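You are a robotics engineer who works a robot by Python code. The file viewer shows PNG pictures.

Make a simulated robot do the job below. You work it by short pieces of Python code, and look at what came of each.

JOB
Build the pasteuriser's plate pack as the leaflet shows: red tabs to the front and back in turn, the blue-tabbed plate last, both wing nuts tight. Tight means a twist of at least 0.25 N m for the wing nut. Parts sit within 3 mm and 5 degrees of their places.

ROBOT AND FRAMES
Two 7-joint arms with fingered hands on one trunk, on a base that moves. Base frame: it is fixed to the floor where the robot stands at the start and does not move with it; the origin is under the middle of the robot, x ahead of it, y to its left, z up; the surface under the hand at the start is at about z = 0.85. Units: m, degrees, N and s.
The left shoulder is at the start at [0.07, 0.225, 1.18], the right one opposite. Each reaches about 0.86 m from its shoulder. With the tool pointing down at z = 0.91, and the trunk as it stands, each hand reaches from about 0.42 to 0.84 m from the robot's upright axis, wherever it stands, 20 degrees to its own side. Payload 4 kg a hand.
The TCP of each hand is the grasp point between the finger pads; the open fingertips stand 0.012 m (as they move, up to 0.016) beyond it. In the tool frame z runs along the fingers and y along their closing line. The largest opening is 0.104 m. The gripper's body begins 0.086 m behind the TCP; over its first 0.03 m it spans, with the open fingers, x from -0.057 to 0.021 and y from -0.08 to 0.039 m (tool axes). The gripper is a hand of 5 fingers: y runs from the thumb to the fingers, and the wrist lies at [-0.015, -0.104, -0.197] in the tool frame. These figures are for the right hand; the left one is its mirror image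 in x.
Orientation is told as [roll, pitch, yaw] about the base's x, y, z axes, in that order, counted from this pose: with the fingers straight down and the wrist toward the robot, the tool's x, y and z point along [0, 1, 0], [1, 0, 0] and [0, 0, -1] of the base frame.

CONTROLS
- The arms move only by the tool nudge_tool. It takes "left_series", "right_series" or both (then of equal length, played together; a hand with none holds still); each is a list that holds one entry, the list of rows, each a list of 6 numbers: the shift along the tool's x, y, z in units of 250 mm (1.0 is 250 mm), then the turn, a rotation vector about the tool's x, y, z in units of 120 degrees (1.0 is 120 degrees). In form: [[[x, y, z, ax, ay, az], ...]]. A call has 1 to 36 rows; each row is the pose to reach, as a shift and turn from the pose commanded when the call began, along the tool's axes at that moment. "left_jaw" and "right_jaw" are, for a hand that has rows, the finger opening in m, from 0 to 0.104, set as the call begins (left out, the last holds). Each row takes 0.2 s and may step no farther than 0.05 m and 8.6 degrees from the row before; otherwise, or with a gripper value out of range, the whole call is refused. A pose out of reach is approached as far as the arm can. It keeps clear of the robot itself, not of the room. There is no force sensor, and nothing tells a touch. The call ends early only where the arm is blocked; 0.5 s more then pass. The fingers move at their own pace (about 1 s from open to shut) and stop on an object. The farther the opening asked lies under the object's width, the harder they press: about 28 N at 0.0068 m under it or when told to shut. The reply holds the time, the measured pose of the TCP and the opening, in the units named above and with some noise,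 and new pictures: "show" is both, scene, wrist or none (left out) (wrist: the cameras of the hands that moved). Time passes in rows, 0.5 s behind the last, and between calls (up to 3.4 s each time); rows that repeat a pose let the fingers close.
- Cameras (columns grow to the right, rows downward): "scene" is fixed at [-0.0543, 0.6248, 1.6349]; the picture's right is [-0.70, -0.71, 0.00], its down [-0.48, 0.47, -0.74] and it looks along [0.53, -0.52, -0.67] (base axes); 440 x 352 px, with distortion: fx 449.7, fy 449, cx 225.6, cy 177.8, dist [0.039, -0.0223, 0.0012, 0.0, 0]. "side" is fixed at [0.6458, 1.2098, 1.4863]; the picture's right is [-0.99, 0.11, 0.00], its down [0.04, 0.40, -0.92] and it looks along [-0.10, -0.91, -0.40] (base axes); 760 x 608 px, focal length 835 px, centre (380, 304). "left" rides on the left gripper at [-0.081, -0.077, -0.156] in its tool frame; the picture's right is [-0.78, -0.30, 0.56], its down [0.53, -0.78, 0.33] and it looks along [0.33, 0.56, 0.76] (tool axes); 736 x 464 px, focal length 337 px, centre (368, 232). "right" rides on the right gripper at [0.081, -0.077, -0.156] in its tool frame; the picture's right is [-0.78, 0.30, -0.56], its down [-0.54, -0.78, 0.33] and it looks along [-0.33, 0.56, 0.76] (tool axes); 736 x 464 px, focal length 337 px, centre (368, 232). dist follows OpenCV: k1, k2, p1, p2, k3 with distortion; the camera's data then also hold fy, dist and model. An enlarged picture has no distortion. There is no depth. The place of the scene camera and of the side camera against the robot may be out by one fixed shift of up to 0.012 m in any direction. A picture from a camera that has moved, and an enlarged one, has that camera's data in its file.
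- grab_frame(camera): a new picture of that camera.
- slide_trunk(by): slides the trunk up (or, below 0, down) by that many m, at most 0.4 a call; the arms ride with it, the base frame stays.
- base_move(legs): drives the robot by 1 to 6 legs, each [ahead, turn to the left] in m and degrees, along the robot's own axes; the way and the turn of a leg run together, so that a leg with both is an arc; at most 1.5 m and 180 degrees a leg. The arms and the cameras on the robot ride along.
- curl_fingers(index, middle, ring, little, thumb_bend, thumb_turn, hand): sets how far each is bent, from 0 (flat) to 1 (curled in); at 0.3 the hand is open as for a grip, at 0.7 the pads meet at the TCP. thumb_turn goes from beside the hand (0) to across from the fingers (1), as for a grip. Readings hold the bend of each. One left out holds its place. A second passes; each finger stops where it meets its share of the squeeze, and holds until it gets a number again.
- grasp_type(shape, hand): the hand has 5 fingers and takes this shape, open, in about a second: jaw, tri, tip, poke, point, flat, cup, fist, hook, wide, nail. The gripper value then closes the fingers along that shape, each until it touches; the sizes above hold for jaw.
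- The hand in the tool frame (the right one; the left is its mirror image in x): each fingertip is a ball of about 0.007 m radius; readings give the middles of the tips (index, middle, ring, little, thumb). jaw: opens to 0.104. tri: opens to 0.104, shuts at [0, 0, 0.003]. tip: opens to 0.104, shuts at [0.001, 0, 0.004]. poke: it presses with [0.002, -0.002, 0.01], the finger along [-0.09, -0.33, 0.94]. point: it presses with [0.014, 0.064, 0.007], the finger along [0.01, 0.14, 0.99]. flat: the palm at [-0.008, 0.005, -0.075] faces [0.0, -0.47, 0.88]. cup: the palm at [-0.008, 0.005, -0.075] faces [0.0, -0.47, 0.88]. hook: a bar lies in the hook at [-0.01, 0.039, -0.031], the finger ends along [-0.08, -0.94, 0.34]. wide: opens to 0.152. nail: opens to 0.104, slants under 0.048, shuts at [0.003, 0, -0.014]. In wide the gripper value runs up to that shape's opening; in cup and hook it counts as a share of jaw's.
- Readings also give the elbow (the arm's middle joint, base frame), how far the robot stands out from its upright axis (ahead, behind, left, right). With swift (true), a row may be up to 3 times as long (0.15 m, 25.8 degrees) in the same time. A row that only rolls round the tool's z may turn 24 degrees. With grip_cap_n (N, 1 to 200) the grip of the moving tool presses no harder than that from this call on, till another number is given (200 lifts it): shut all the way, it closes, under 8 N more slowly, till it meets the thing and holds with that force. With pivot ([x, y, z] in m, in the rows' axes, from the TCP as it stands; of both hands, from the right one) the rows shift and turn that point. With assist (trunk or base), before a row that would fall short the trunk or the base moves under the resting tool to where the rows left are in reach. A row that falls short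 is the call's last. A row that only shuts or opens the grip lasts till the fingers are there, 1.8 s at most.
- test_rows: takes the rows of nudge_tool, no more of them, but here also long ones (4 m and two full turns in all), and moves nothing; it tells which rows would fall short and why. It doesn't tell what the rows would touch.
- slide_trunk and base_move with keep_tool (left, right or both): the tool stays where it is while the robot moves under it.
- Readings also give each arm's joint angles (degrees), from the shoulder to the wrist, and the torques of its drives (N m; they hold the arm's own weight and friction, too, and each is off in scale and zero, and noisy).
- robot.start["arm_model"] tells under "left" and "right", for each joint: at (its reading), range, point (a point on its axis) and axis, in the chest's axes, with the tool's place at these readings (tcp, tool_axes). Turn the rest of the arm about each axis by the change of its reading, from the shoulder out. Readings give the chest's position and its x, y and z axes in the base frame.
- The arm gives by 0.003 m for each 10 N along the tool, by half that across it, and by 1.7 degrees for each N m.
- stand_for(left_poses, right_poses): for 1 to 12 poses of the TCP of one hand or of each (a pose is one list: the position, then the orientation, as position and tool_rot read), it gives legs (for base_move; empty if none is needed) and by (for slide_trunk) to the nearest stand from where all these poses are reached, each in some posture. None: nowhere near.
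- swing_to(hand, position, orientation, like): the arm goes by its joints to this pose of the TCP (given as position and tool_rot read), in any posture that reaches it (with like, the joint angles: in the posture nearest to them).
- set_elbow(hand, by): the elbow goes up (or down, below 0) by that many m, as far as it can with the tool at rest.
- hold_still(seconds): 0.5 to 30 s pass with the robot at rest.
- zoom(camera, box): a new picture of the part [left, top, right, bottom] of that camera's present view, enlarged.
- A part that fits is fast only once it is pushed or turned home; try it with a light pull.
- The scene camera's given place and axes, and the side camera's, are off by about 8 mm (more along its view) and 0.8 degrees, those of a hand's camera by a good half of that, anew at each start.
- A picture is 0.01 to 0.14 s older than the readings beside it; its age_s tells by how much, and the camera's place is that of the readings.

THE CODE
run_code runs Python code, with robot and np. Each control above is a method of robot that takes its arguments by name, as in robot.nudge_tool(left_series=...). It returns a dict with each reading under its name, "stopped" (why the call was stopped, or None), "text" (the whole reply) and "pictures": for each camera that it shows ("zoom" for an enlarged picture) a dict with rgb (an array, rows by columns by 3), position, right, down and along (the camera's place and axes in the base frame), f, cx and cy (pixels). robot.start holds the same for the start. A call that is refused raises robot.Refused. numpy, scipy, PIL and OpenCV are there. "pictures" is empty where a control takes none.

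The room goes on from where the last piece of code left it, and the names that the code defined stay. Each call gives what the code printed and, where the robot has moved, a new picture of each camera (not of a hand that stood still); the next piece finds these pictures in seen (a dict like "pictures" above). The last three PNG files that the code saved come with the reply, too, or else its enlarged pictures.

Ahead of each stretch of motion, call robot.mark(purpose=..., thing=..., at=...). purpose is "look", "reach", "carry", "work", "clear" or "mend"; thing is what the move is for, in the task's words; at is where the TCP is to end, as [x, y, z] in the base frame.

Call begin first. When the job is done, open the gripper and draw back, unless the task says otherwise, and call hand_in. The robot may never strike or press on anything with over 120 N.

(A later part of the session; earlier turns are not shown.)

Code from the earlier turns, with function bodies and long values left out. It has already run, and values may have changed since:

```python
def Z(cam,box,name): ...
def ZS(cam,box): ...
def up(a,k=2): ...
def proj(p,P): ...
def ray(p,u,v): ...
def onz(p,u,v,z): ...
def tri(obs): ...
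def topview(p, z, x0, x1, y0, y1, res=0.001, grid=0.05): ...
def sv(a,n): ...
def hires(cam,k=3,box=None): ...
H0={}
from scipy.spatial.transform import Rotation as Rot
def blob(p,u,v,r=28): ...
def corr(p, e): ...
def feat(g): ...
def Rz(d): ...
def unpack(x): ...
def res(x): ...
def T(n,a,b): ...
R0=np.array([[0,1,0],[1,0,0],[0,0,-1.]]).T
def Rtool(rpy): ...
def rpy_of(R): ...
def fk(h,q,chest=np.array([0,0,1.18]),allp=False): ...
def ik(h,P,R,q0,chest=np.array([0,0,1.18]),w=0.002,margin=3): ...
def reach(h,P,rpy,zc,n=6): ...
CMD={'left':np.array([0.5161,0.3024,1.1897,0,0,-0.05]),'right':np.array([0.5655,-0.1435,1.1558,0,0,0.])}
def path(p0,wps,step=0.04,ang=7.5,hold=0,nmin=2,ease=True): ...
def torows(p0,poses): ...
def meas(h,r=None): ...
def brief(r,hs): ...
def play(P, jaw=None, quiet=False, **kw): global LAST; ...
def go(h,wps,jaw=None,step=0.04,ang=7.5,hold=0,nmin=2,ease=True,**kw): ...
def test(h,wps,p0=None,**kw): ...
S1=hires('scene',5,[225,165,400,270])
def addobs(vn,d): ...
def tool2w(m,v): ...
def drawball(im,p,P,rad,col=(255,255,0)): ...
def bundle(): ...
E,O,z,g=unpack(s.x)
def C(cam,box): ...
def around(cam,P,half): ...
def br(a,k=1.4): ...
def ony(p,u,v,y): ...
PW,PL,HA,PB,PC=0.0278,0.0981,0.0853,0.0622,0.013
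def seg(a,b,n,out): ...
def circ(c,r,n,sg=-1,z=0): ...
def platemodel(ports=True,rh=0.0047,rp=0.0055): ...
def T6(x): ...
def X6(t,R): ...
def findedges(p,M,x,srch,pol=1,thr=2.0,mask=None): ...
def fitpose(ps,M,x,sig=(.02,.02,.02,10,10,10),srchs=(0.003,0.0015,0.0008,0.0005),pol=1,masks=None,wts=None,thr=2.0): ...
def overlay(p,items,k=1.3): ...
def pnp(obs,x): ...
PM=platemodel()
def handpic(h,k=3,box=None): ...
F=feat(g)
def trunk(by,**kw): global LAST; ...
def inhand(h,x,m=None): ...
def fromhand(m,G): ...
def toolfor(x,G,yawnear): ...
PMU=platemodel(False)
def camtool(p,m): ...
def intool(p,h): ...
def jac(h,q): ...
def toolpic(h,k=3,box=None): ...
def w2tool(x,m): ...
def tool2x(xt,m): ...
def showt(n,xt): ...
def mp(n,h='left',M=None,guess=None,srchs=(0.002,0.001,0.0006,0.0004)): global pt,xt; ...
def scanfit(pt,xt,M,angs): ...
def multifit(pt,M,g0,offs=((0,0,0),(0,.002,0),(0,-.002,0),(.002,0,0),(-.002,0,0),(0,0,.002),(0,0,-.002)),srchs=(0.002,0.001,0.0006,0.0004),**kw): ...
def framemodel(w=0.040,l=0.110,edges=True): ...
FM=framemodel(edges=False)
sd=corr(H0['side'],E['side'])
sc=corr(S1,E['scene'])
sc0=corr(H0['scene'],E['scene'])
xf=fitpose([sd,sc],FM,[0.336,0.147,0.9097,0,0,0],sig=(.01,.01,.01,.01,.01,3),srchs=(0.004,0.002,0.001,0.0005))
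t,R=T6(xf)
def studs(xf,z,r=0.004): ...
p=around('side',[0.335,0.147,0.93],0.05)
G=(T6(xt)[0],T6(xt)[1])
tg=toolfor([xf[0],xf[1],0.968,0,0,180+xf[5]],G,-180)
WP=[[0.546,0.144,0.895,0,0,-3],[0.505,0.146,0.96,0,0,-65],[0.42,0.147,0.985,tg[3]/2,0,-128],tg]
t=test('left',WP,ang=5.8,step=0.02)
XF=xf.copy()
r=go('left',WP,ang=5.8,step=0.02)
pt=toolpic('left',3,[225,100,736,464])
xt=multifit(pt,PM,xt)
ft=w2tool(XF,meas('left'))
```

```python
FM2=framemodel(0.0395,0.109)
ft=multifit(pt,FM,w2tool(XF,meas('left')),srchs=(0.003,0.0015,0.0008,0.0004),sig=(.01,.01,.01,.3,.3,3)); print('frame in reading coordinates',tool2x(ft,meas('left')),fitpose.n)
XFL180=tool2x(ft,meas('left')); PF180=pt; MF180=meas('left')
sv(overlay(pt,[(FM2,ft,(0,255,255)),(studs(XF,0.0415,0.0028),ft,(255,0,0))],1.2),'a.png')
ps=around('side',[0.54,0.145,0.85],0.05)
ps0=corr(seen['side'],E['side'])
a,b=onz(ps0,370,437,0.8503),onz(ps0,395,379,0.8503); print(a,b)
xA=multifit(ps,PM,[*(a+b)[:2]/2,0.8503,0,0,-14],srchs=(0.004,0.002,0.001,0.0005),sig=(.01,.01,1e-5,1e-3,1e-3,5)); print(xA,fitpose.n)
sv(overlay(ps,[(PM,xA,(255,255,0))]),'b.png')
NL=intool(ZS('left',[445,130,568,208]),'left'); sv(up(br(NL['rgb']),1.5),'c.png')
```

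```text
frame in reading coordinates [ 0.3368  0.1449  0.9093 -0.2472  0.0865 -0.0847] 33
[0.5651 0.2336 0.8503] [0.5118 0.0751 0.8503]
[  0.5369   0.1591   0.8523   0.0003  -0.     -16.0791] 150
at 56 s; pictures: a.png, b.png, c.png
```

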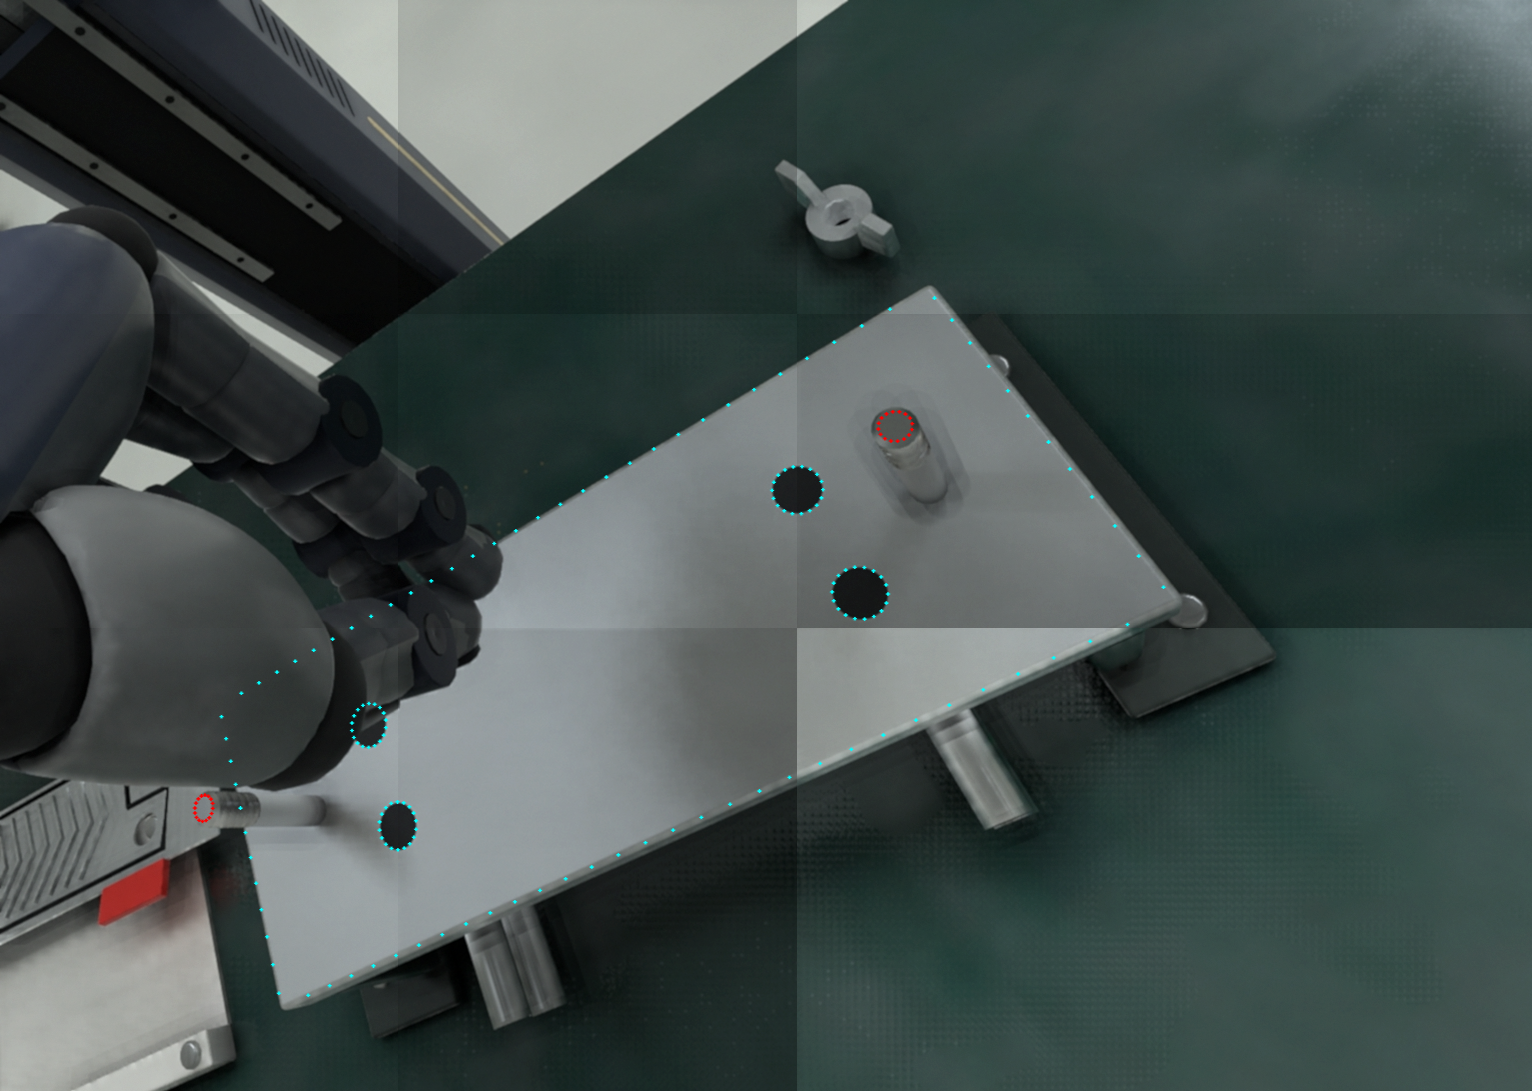

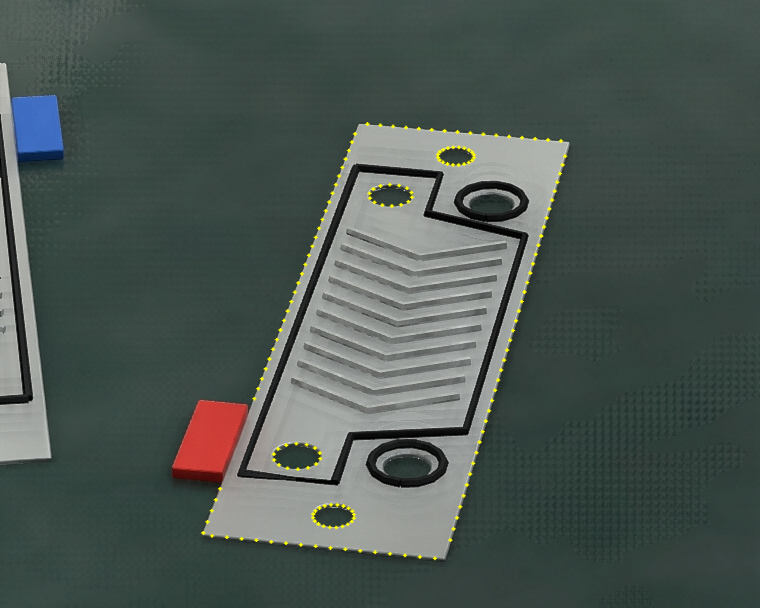

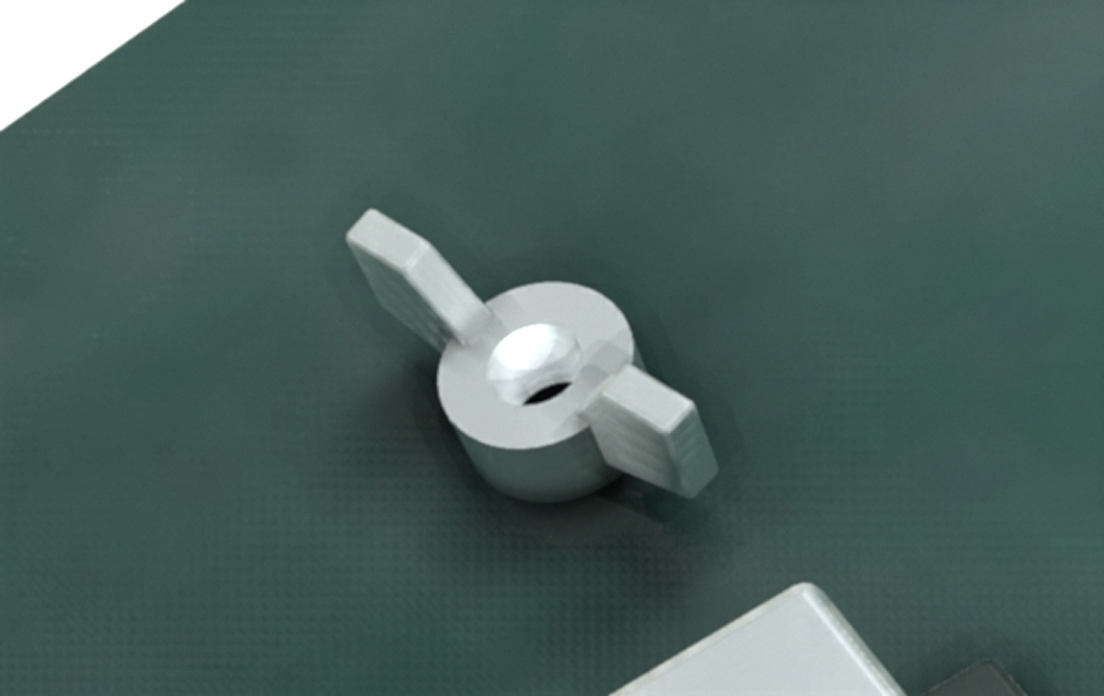

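```python
def over(h,xw,M=None,name='over',box=None):
    global pt,xt
    pt=toolpic(h,3,box); xt=multifit(pt,M or PM,w2tool(np.array(xw,float),meas(h))); showt(name,xt); return tool2x(xt,meas(h))
def shift(h,dx=0,dy=0,dz=0,dyaw=0):
    # shift along the tool's axes (m); dyaw about the vertical
    p=CMD[h].copy(); p[:3]+=Rtool(p[3:])@np.array([dx,dy,dz]); p[5]+=dyaw; return p
def tyaw(xt):
    a=Rot.from_matrix(R0@T6(xt)[1]).as_euler('xyz',degrees=True)[2]; return (a+90)%180-90
robot.mark(purpose='mend',thing='first red-tabbed plate, slipped back onto the table',at=[0.537,0.156,0.86])
r=go('left',[[0.42,0.15,0.985,0,0,-125],[0.52,0.155,0.92,0,0,-45],[0.5372,0.1565,0.871,0,0,-16]],jaw=0.064,ang=8.3,grip_cap_n=200)
xw=over('left',[0.5372,0.1565,0.8512,0,0,-16.08]); print(xw)
sv(overlay(pt,[(PM,xt,(255,255,0))]),'a.png')
```

```text
left t 60.2 at [  0.5357   0.1559   0.8697   0.      -0.1    -15.9   ] err mm [-1.5 -0.6 -1.3] deg [ 0.  -0.1  0.1] gap 0.0641 stopped None
   tips [-0.008, 0.0388, 0.004] [0.0083, 0.0385, 0.0028] [0.0, -0.0401, 0.0025] q [46.7, 44.8, -72.3, 103.8, 29.9, -56.6, 50.2] chest z 1.2791
   tau [12.93, 2.26, 6.04, 3.02, -0.76, 0.38, 0.05]
over tool mm [ 1.57  0.48 19.59] rpy(tool level) [ 0.07 -0.57  0.01] n 102
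[  0.5366   0.1573   0.8501   0.0706  -0.6681 -15.8944]
at 60 s; pictures: scene, left, side, a.png
```

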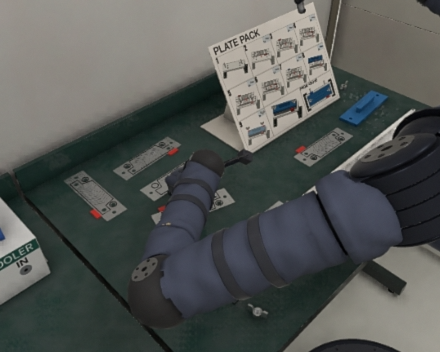

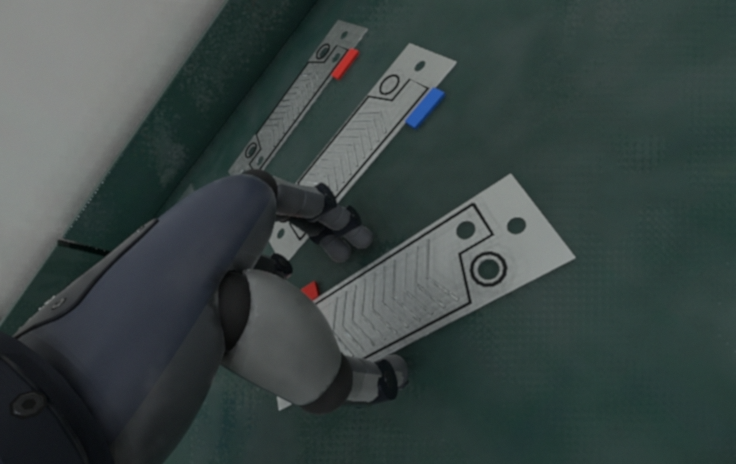

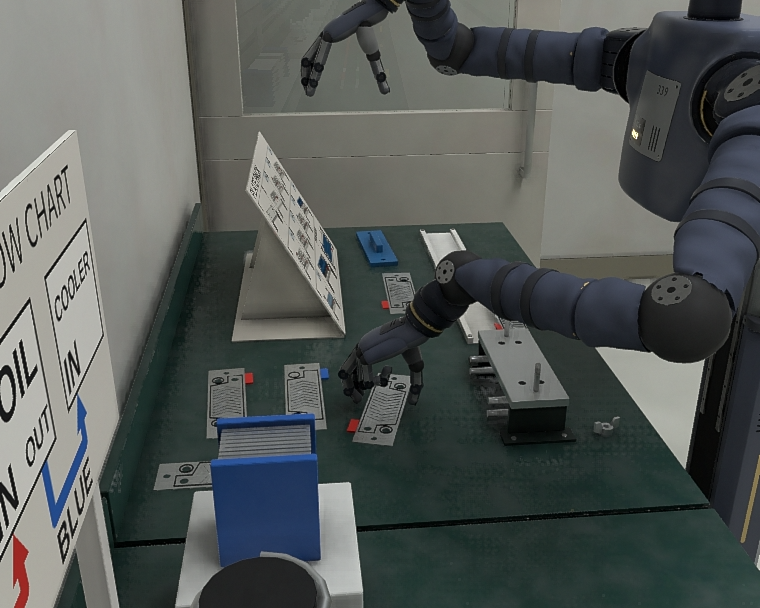

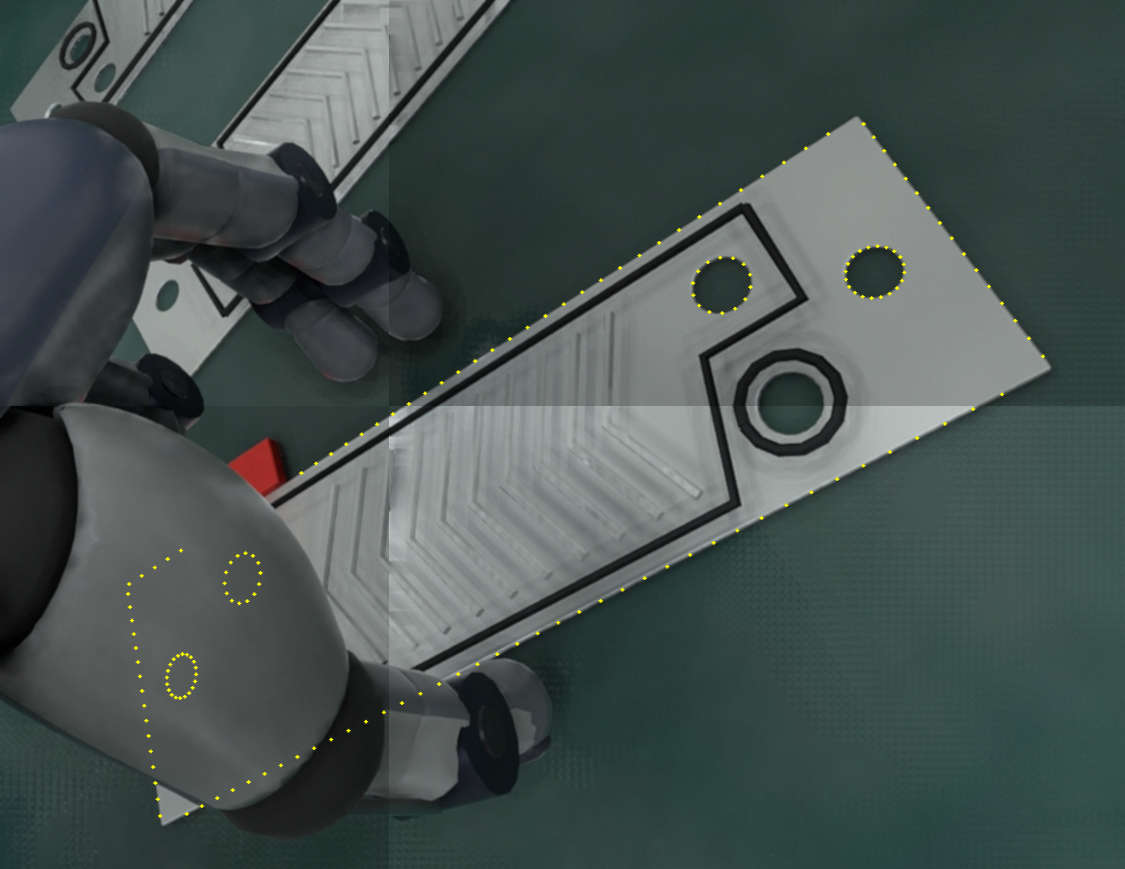

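```python
p=shift('left',0.0012,0.0); p[2]=0.858
r=go('left',[p],step=0.006)
r=go('left',[p],jaw=0.0,grip_cap_n=4,nmin=1,hold=2)
g0=xt.copy(); g0[:3]=[0,-0.002,0.0107]; pt=toolpic('left'); xt=multifit(pt,PM,g0); showt('gripped',xt)
p=p.copy(); p[2]=0.874
r=go('left',[p],step=0.006,grip_cap_n=3)
g0=xt.copy(); g0[2]+=0.0015; pt=toolpic('left'); xt=scanfit(pt,g0,PM,[-4,-2,0,2,4]); showt('lifted',xt)
print(tool2x(xt,meas('left')))
xu=multifit(pt,PMU,w2tool(np.array([*O['U'][:2],0.8503,0,0,O['U'][2]]),meas('left'))); print('U',tool2x(xu,meas('left')),fitpose.n)
p=around('side',[0.537,0.156,0.871],0.05); sv(up(br(p['rgb'][200:450,150:600],1.7),3),'b.png')
```

```text
left t 61.5 at [  0.537    0.1562   0.8614   0.1     -0.3    -16.1   ] err mm [-0.5 -1.5  3.4] deg [ 0.1 -0.3 -0.1] gap 0.0624 stopped None
   tips [-0.0086, 0.0394, 0.0042] [0.0083, 0.0385, 0.0028] [0.0, -0.0401, 0.0025] q [45.8, 44.4, -72.4, 102.3, 29.1, -55.1, 49.8] chest z 1.2803
   tau [9.96, 1.75, 3.05, 1.73, -0.39, 0.06, -0.09]
left t 62.6 at [  0.5382   0.1563   0.8622  -0.1     -0.7    -16.1   ] err mm [ 0.7 -1.4  4.2] deg [-0.1 -0.7 -0.1] gap 0.0459 stopped None
   tips [-0.009, 0.0271, 0.0054] [0.0089, 0.0268, 0.0028] [0.0009, -0.0369, 0.0029] q [45.8, 44.4, -72.3, 102.4, 28.9, -54.9, 50.0] chest z 1.2801
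   tau [7.98, 3.14, 2.82, 1.56, -0.24, -0.4, -0.06]
gripped tool mm [ 0.87 -4.85 11.16] rpy(tool level) [ 0.08 -0.16 -0.11] n 103
left t 64.1 at [  0.5377   0.158    0.873    0.2     -0.2    -16.    ] err mm [ 0.2  0.3 -1. ] deg [ 0.2 -0.2  0. ] gap 0.021 stopped None
   tips [-0.0095, 0.0151, 0.0041] [0.0087, 0.0174, 0.0041] [0.0003, -0.0217, 0.0029] q [46.7, 45.1, -71.8, 104.0, 30.3, -56.7, 49.5] chest z 1.28
   tau [12.96, 2.31, 5.71, 3.0, -0.68, 0.44, 0.01]
lifted tool mm [-0.65 -4.47 15.63] rpy(tool level) [ 3.32  7.79 -0.77] n 37
[  0.5333   0.1586   0.8574   3.521    7.5966 -16.7418]
U [   0.6641    0.1165    0.8403   -0.4307   -0.3511 -178.3389] 39
at 65 s; pictures: scene, left, side, b.png
```

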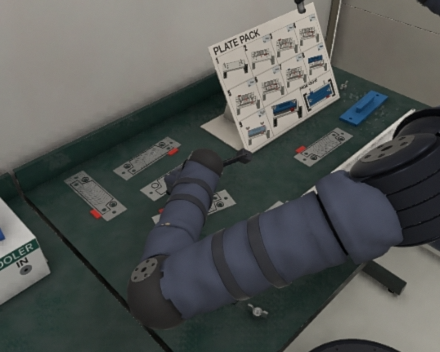

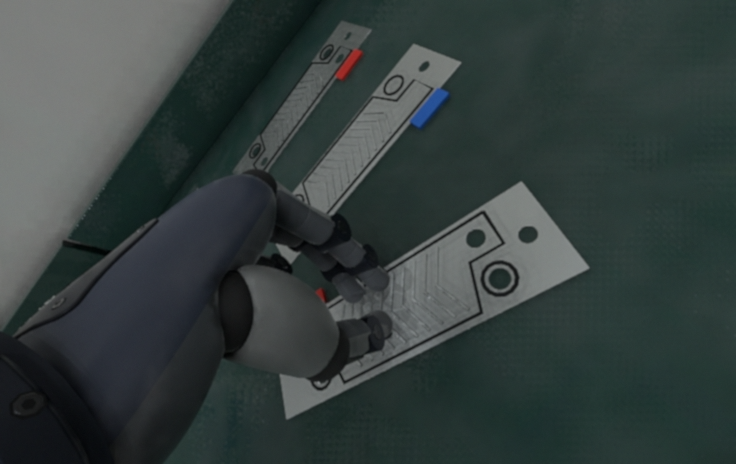

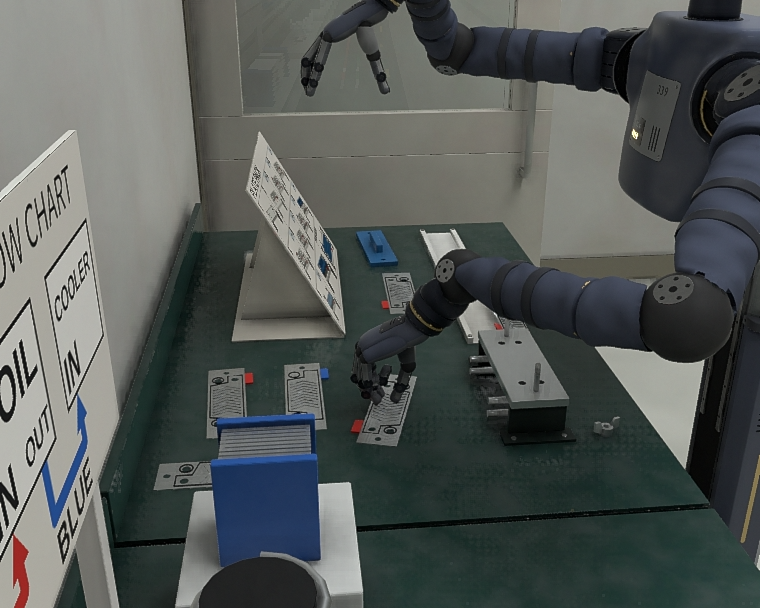

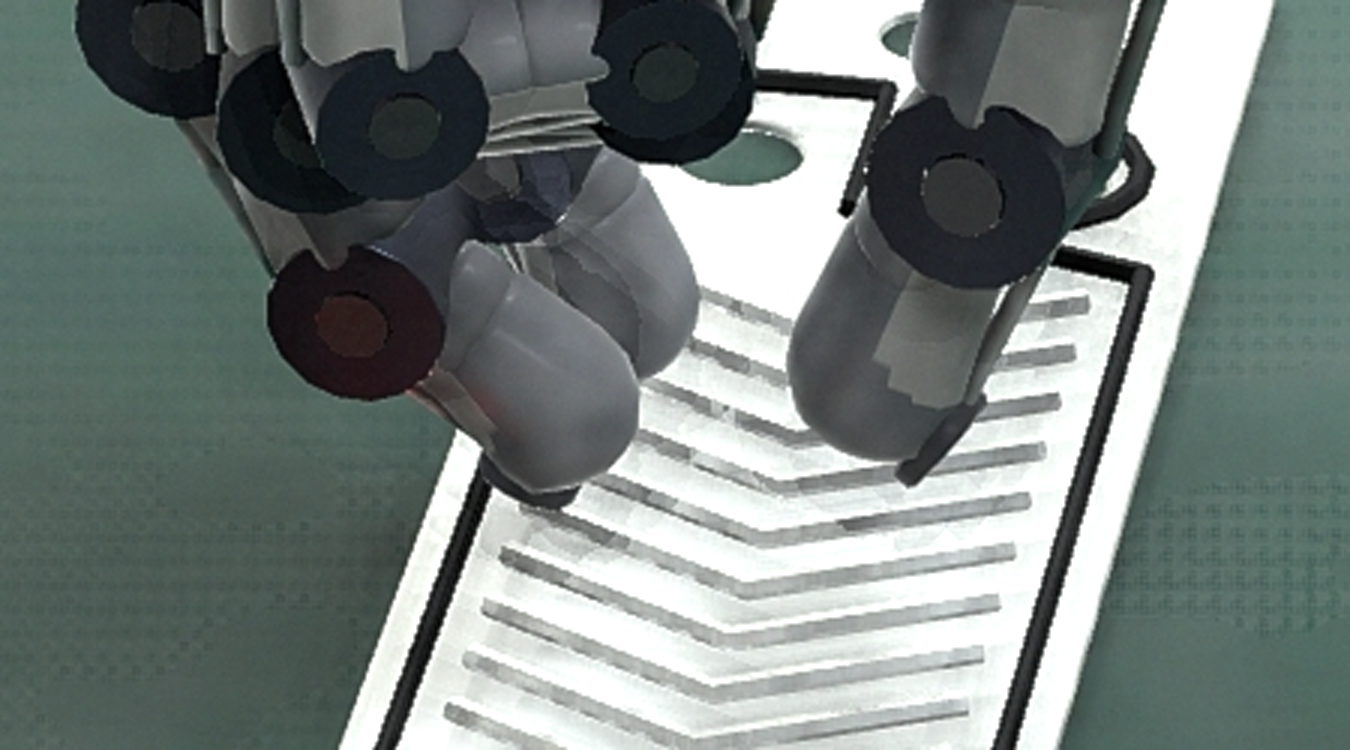

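```python
pa=around('scene',[0.34,-0.06,0.86],0.07); pb=around('side',[0.36,-0.06,0.86],0.05)
sv(up(pa['rgb'],2.5),'a.png'); sv(up(pb['rgb'],1.5),'b.png')
sc=corr(S1,E['scene']); sd=corr(H0['side'],E['side'])
# leaning plate
xE=multifit([sc,sd,corr(H0['scene'],E['scene'])],PM,[0.283,-0.103,0.860,0,-18,0],srchs=(0.003,0.0015,0.0008,0.0005),pol=0); print(xE,fitpose.n)
sv(up(overlay(sc,[(PM,xE,(255,255,0))],1.0),1.5),'c.png')
```

```text
[  0.2843  -0.1046   0.8576  -0.696  -20.6066   0.2826] 81
at 65 s; pictures: a.png, b.png, c.png
```

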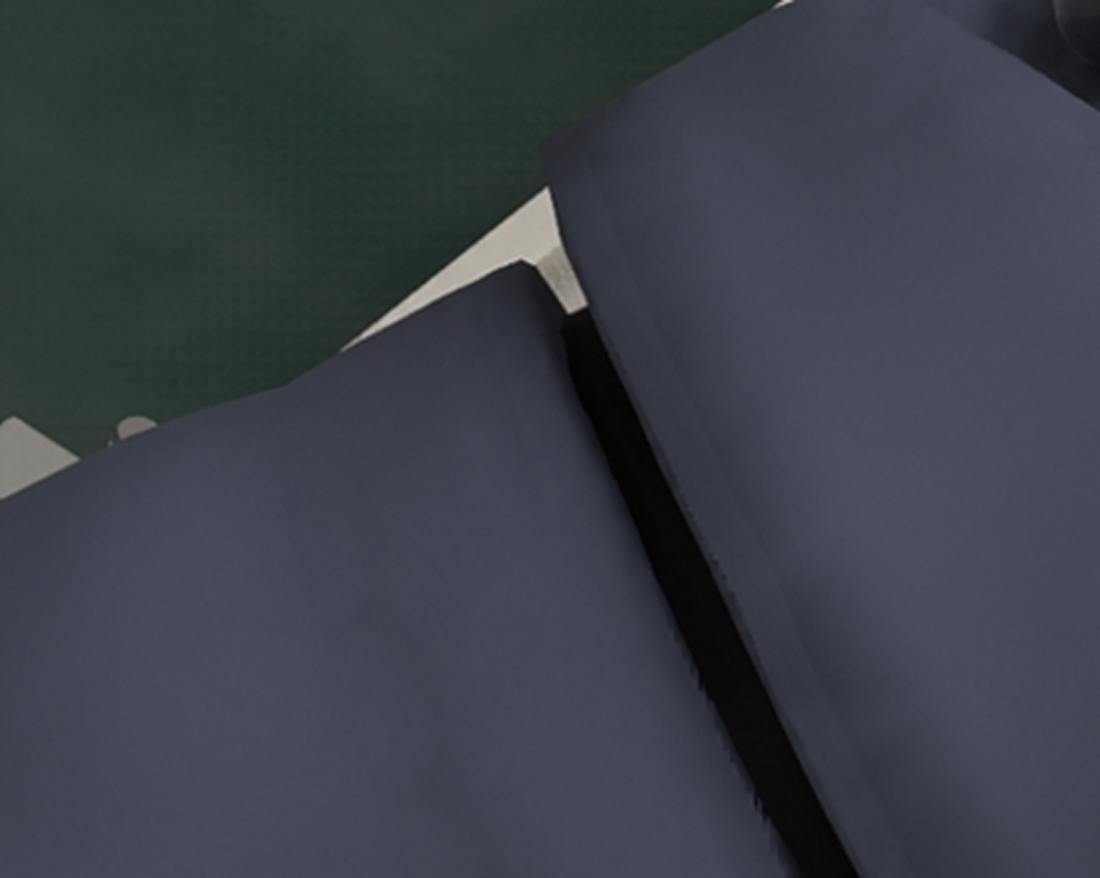

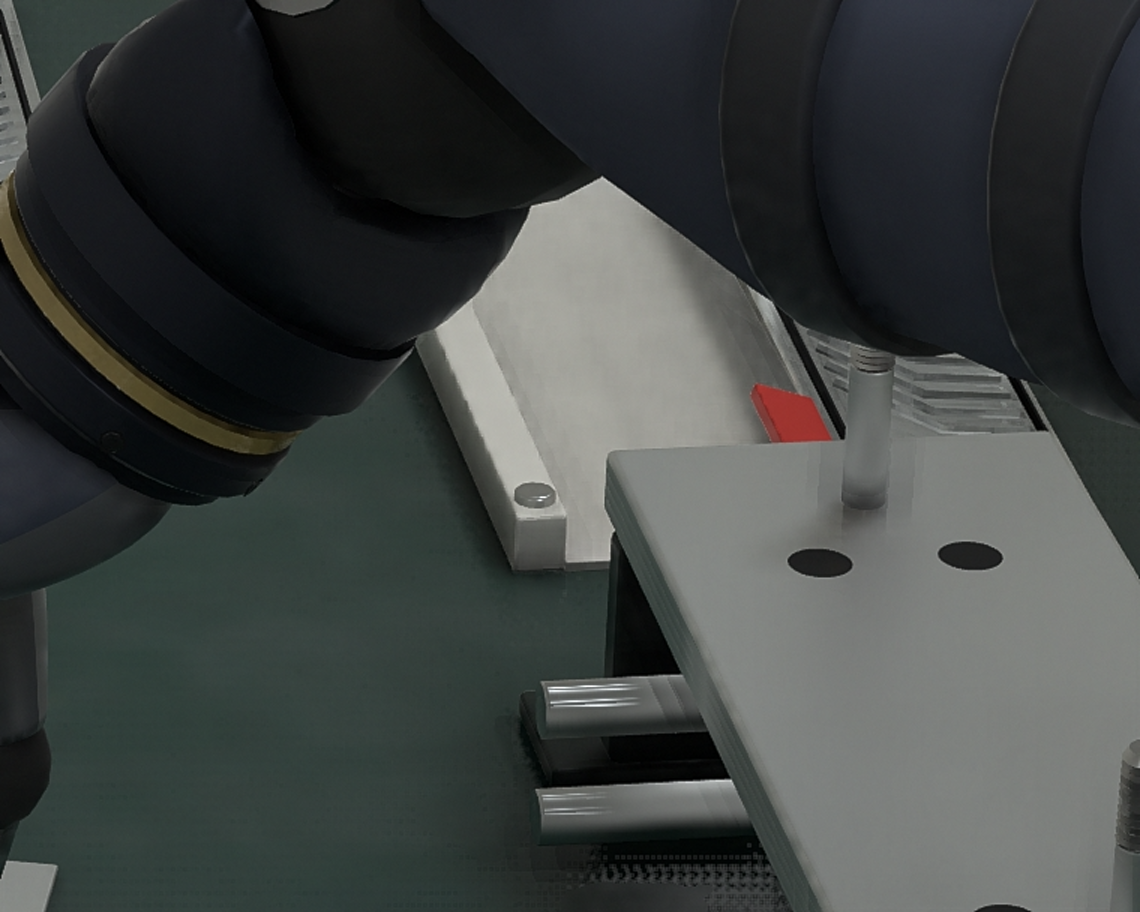

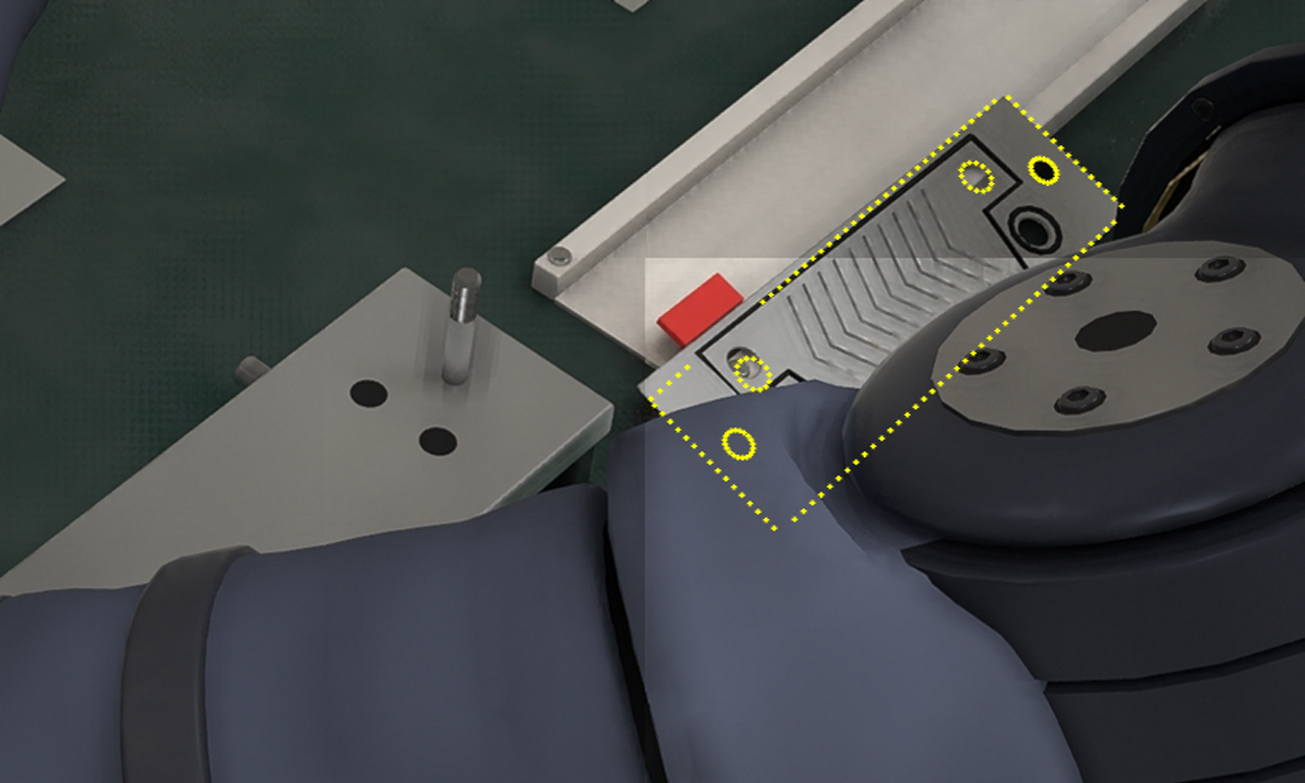

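```python
a=onz(pb,513/1.5,570/1.5,0.8495); b=onz(pb,565/1.5,569/1.5,0.8495); print(a,b, ony(pb,516/1.5,518/1.5,a[1]),ony(pb,567/1.5,517/1.5,a[1]))
sc=corr(S1,E['scene'])
xE,e=pnp([(sc,F['H2'],(695.5,115)),(sc,F['P2'],(649.5,117.5)),(sc,F['K4'],(670,64)),(sc,F['P1'],(496,242)),(sc,F['K1'],(425,259)),(sd,F['H2'],(1078,265)),(sd,F['K4'],(1036,252)),(sd,F['K3'],(1118,272))],np.array([0.283,-0.103,0.860,0,-18,0])); print(xE,e)
xw=over('left',[0.5335,0.158,0.8505,0,0,-16.1]); print(xw)
```

```text
[ 0.3757 -0.0342  0.8495] [ 0.3659 -0.0336  0.8495] [ 0.3756 -0.0342  0.8604] [ 0.3659 -0.0342  0.8601]
[  0.2859  -0.1036   0.8599   0.2973 -16.6453  -1.5563] 3.6760683941292314
over tool mm [-0.54 -5.78 22.48] rpy(tool level) [-0.23 -0.39  0.06] n 115
[  0.5321   0.1591   0.8505  -0.0349  -0.5862 -15.9379]
at 65 s; pictures: 338_zoom.png, 339_zoom.png, 340_zoom.png
```

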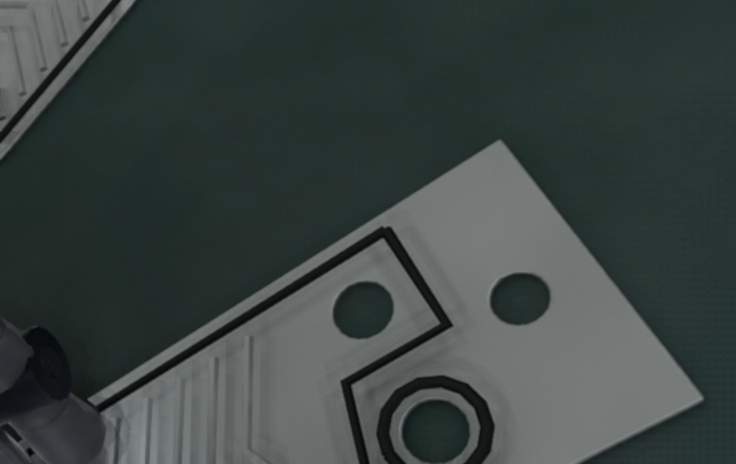

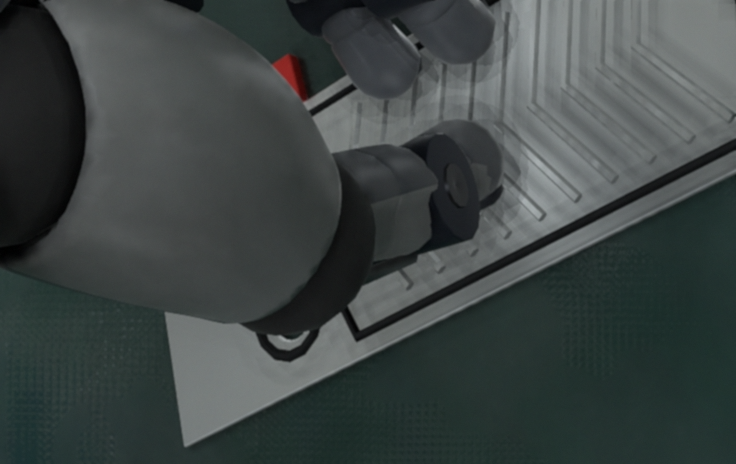

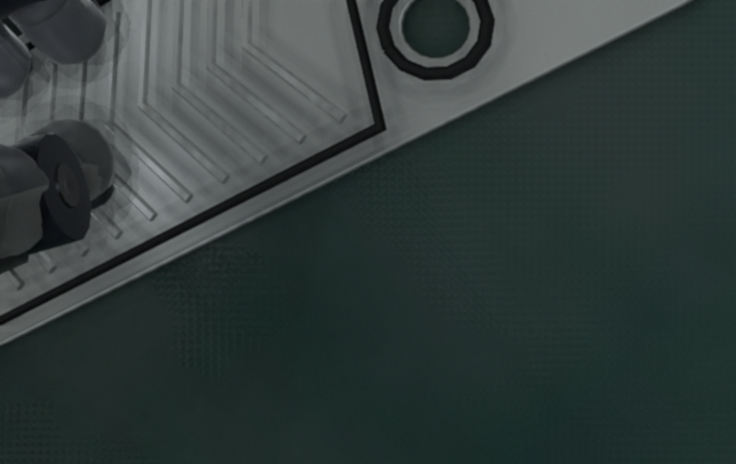

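```python
yaw=xw[5]; c=xw[:2]+(Rz(yaw)@[0,-0.012,0])[:2]
r=go('left',[[c[0],c[1],0.879,-4,0,yaw]],jaw=0.09,step=0.01,grip_cap_n=200)
r=robot.grasp_type(shape='nail',hand='left'); LAST=r
r=go('left',[[c[0]+0.0004,c[1],0.862,-4,0,yaw]],jaw=0.053,step=0.005)
xw=over('left',np.r_[xw[:2],0.8508,0,0,yaw]); sv(overlay(pt,[(PM,xt,(255,255,0))]),'a.png')
if abs(xt[1])<0.004 and fitpose.n>70:
    p=shift('left',0,xt[1]-0.0002,0,tyaw(xt)); p[2]=0.8440
    r=go('left',[p],step=0.008); p[2]=0.8430
    r=go('left',[p],jaw=0.0,grip_cap_n=5,nmin=1,hold=2)
    g0=xt.copy(); g0[1:3]=[0,-0.006]; pt=toolpic('left'); xt=multifit(pt,PM,g0); showt('gripped',xt)
    p[2]=0.860; p[3]=-8
    r=go('left',[p],step=0.005,grip_cap_n=2.5)
    g0=xt.copy(); g0[2]+=0.0015; pt=toolpic('left'); xt=scanfit(pt,g0,PM,[-6,-4,-2,0,2]); showt('lifted',xt); print(tool2x(xt,meas('left')))
    sv(overlay(pt,[(PM,xt,(255,255,0))]),'a.png')
```

```text
left t 65.4 at [  0.5287   0.1484   0.8791  -3.8     -0.1    -16.    ] err mm [-0.1  0.8  0.1] deg [ 0.2 -0.1 -0.1] gap 0.0905 stopped None
   tips [-0.0088, 0.0508, 0.0038] [0.0092, 0.0504, 0.0046] [0.0, -0.0519, 0.0032] q [45.9, 45.9, -70.8, 105.4, 32.9, -55.1, 50.2] chest z 1.28
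   tau [12.15, 1.85, 5.76, 3.11, -0.72, 0.47, 0.03]
left t 68.4 at [  0.5286   0.1467   0.8607  -3.8      0.     -16.    ] err mm [-0.6 -0.9 -1.3] deg [ 0.2  0.  -0.1] gap 0.0538 stopped None
   tips [-0.0009, 0.0299, -0.0087] [0.0087, -0.004, -0.0469] [-0.0003, -0.031, -0.0104] q [44.4, 45.0, -71.2, 103.3, 31.2, -53.2, 50.3] chest z 1.28
   tau [12.23, 2.02, 5.87, 3.58, -0.65, 0.44, 0.02]
over tool mm [12.89 -0.37  9.15] rpy(tool level) [ 3.71 -0.53  0.01] n 100
left t 69.6 at [  0.5295   0.1475   0.8471  -3.8     -0.1    -16.1   ] err mm [ 0.8 -0.3  3.1] deg [ 0.2 -0.1 -0.2] gap 0.0526 stopped None
   tips [0.0007, 0.0336, -0.0109] [0.0087, -0.004, -0.0469] [0.0006, -0.0352, -0.0119] q [43.2, 44.1, -71.4, 101.2, 30.1, -51.5, 50.1] chest z 1.2806
   tau [9.51, 1.28, 3.56, 1.39, -0.54, 0.37, -0.07]
left t 70.7 at [  0.5285   0.1462   0.8455  -3.9     -0.3    -16.1   ] err mm [-0.2 -1.6  2.5] deg [ 0.1 -0.3 -0.2] gap 0.0503 stopped None
   tips [-0.001, 0.0322, -0.0118] [0.0099, -0.0044, -0.0521] [-0.001, -0.033, -0.0132] q [42.9, 44.1, -71.3, 101.3, 29.7, -51.2, 50.4] chest z 1.2798
   tau [9.45, 2.06, 3.01, 1.51, -0.35, -0.04, -0.1]
gripped tool mm [12.07 -0.43 -6.  ] rpy(tool level) [ 4.02 -0.29  0.19] n 95
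left t 72.1 at [  0.5283   0.1466   0.8594  -7.9     -0.3    -15.9   ] err mm [-0.4 -1.2 -0.6] deg [ 0.1 -0.3  0. ] gap 0.0506 stopped None
   tips [-0.0001, 0.0324, -0.012] [0.0089, -0.0041, -0.0537] [0.0007, -0.0319, -0.0125] q [43.5, 46.1, -70.1, 102.1, 35.1, -48.8, 49.0] chest z 1.279
   tau [12.07, 2.52, 6.0, 3.37, -0.55, 0.71, -0.02]
lifted tool mm [12.23 -0.04 -4.36] rpy(tool level) [ 1.72 -0.12 -0.52] n 76
[  0.5317   0.1588   0.862   -6.1793  -0.4942 -16.3985]
at 72 s; pictures: scene, left, side, a.png
```

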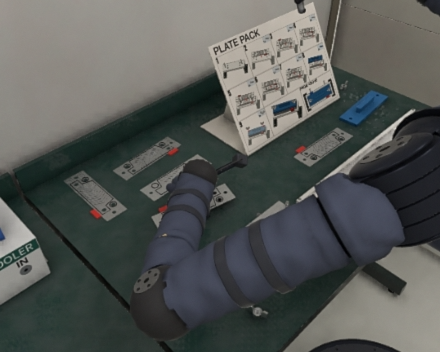

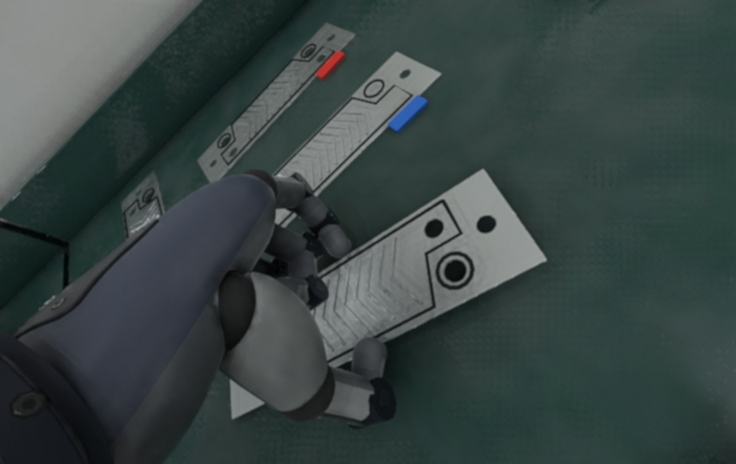

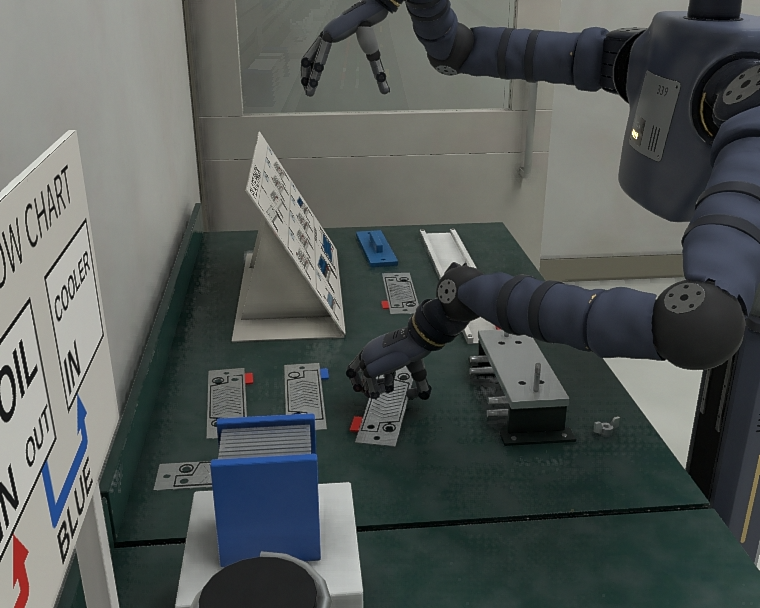

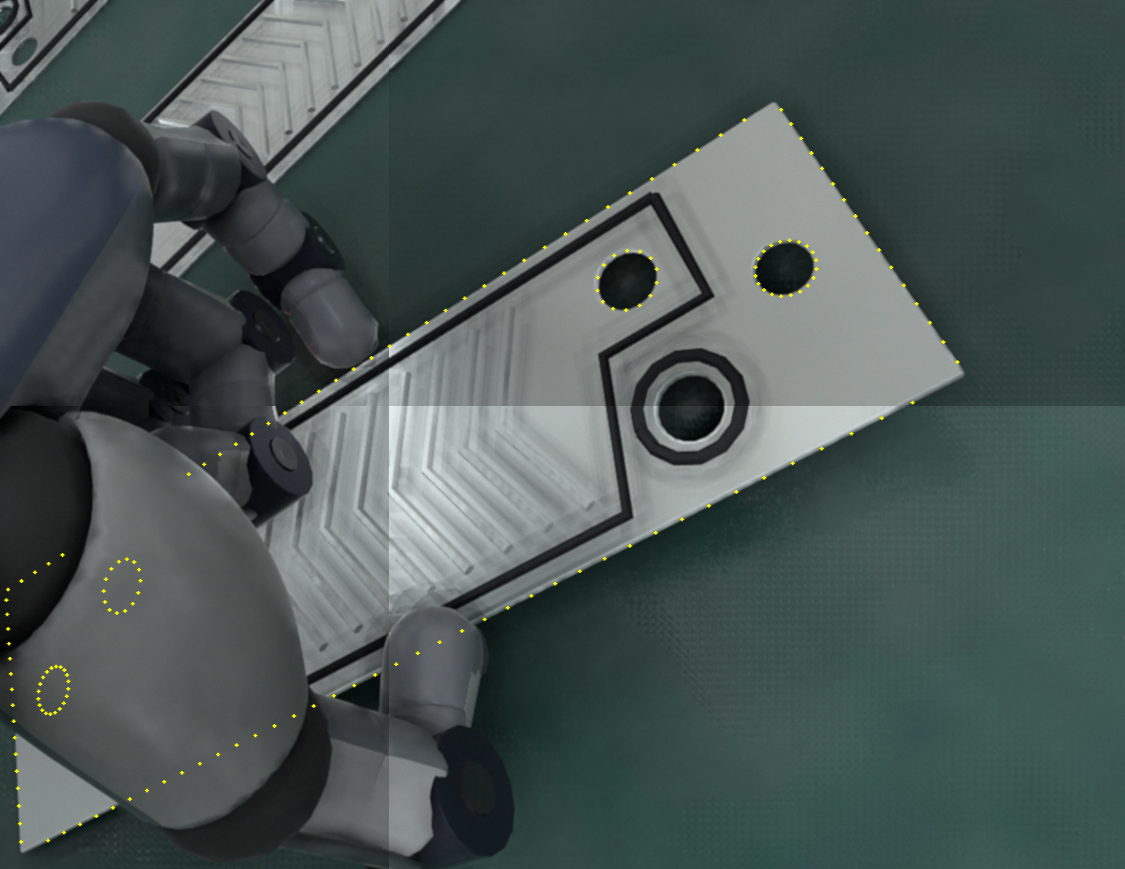

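```python
robot.mark(purpose='carry',thing='first red-tabbed plate, onto the rail for a deeper grip',at=[0.408,-0.095,0.856])
WP=[[0.515,0.045,0.8605,-8,0,-40],[0.47,-0.05,0.8605,-8,0,-70],[0.408,-0.095,0.8605,-8,0,-90]]
t=test('left',WP,step=0.02,ang=5)
if 'every row is in reach' in t['text']:
    r=go('left',WP,step=0.02,ang=5)
    pt=toolpic('left'); xt=multifit(pt,PM,xt,pol=0); showt('at rail',xt); print(tool2x(xt,meas('left')))
    sv(overlay(pt,[(PM,xt,(255,255,0))],1.0),'a.png')
```

```text
18 every row is in reach
left fingertips at the last pose, as now bent (base frame): [[0.409, -0.127, 0.872], [0.424, -0.091, 0.911], [0.441, -0.089, 0.917], [0.454, -0.088, 0.92], [0.409, -0.063, 0.873]]
left t 76.0 at [  0.4083  -0.096    0.8611  -7.9     -0.1    -90.    ] err mm [ 0.3 -1.   0.6] deg [ 0.1 -0.1  0. ] gap 0.0506 stopped None
   tips [-0.0001, 0.0324, -0.012] [0.0089, -0.0041, -0.0537] [0.0007, -0.0319, -0.0125] q [57.6, 15.9, -87.7, 87.2, 80.8, -49.6, -23.9] chest z 1.2788
   tau [15.01, -2.8, 5.9, 3.18, 0.11, 0.55, 0.06]
at rail tool mm [12.25  0.13 -3.81] rpy(tool level) [ 1.32 -0.54 -0.4 ] n 70
[  0.421   -0.0961   0.8632  -6.5805  -0.6871 -90.3191]
at 76 s; pictures: scene, left, side, a.png
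```

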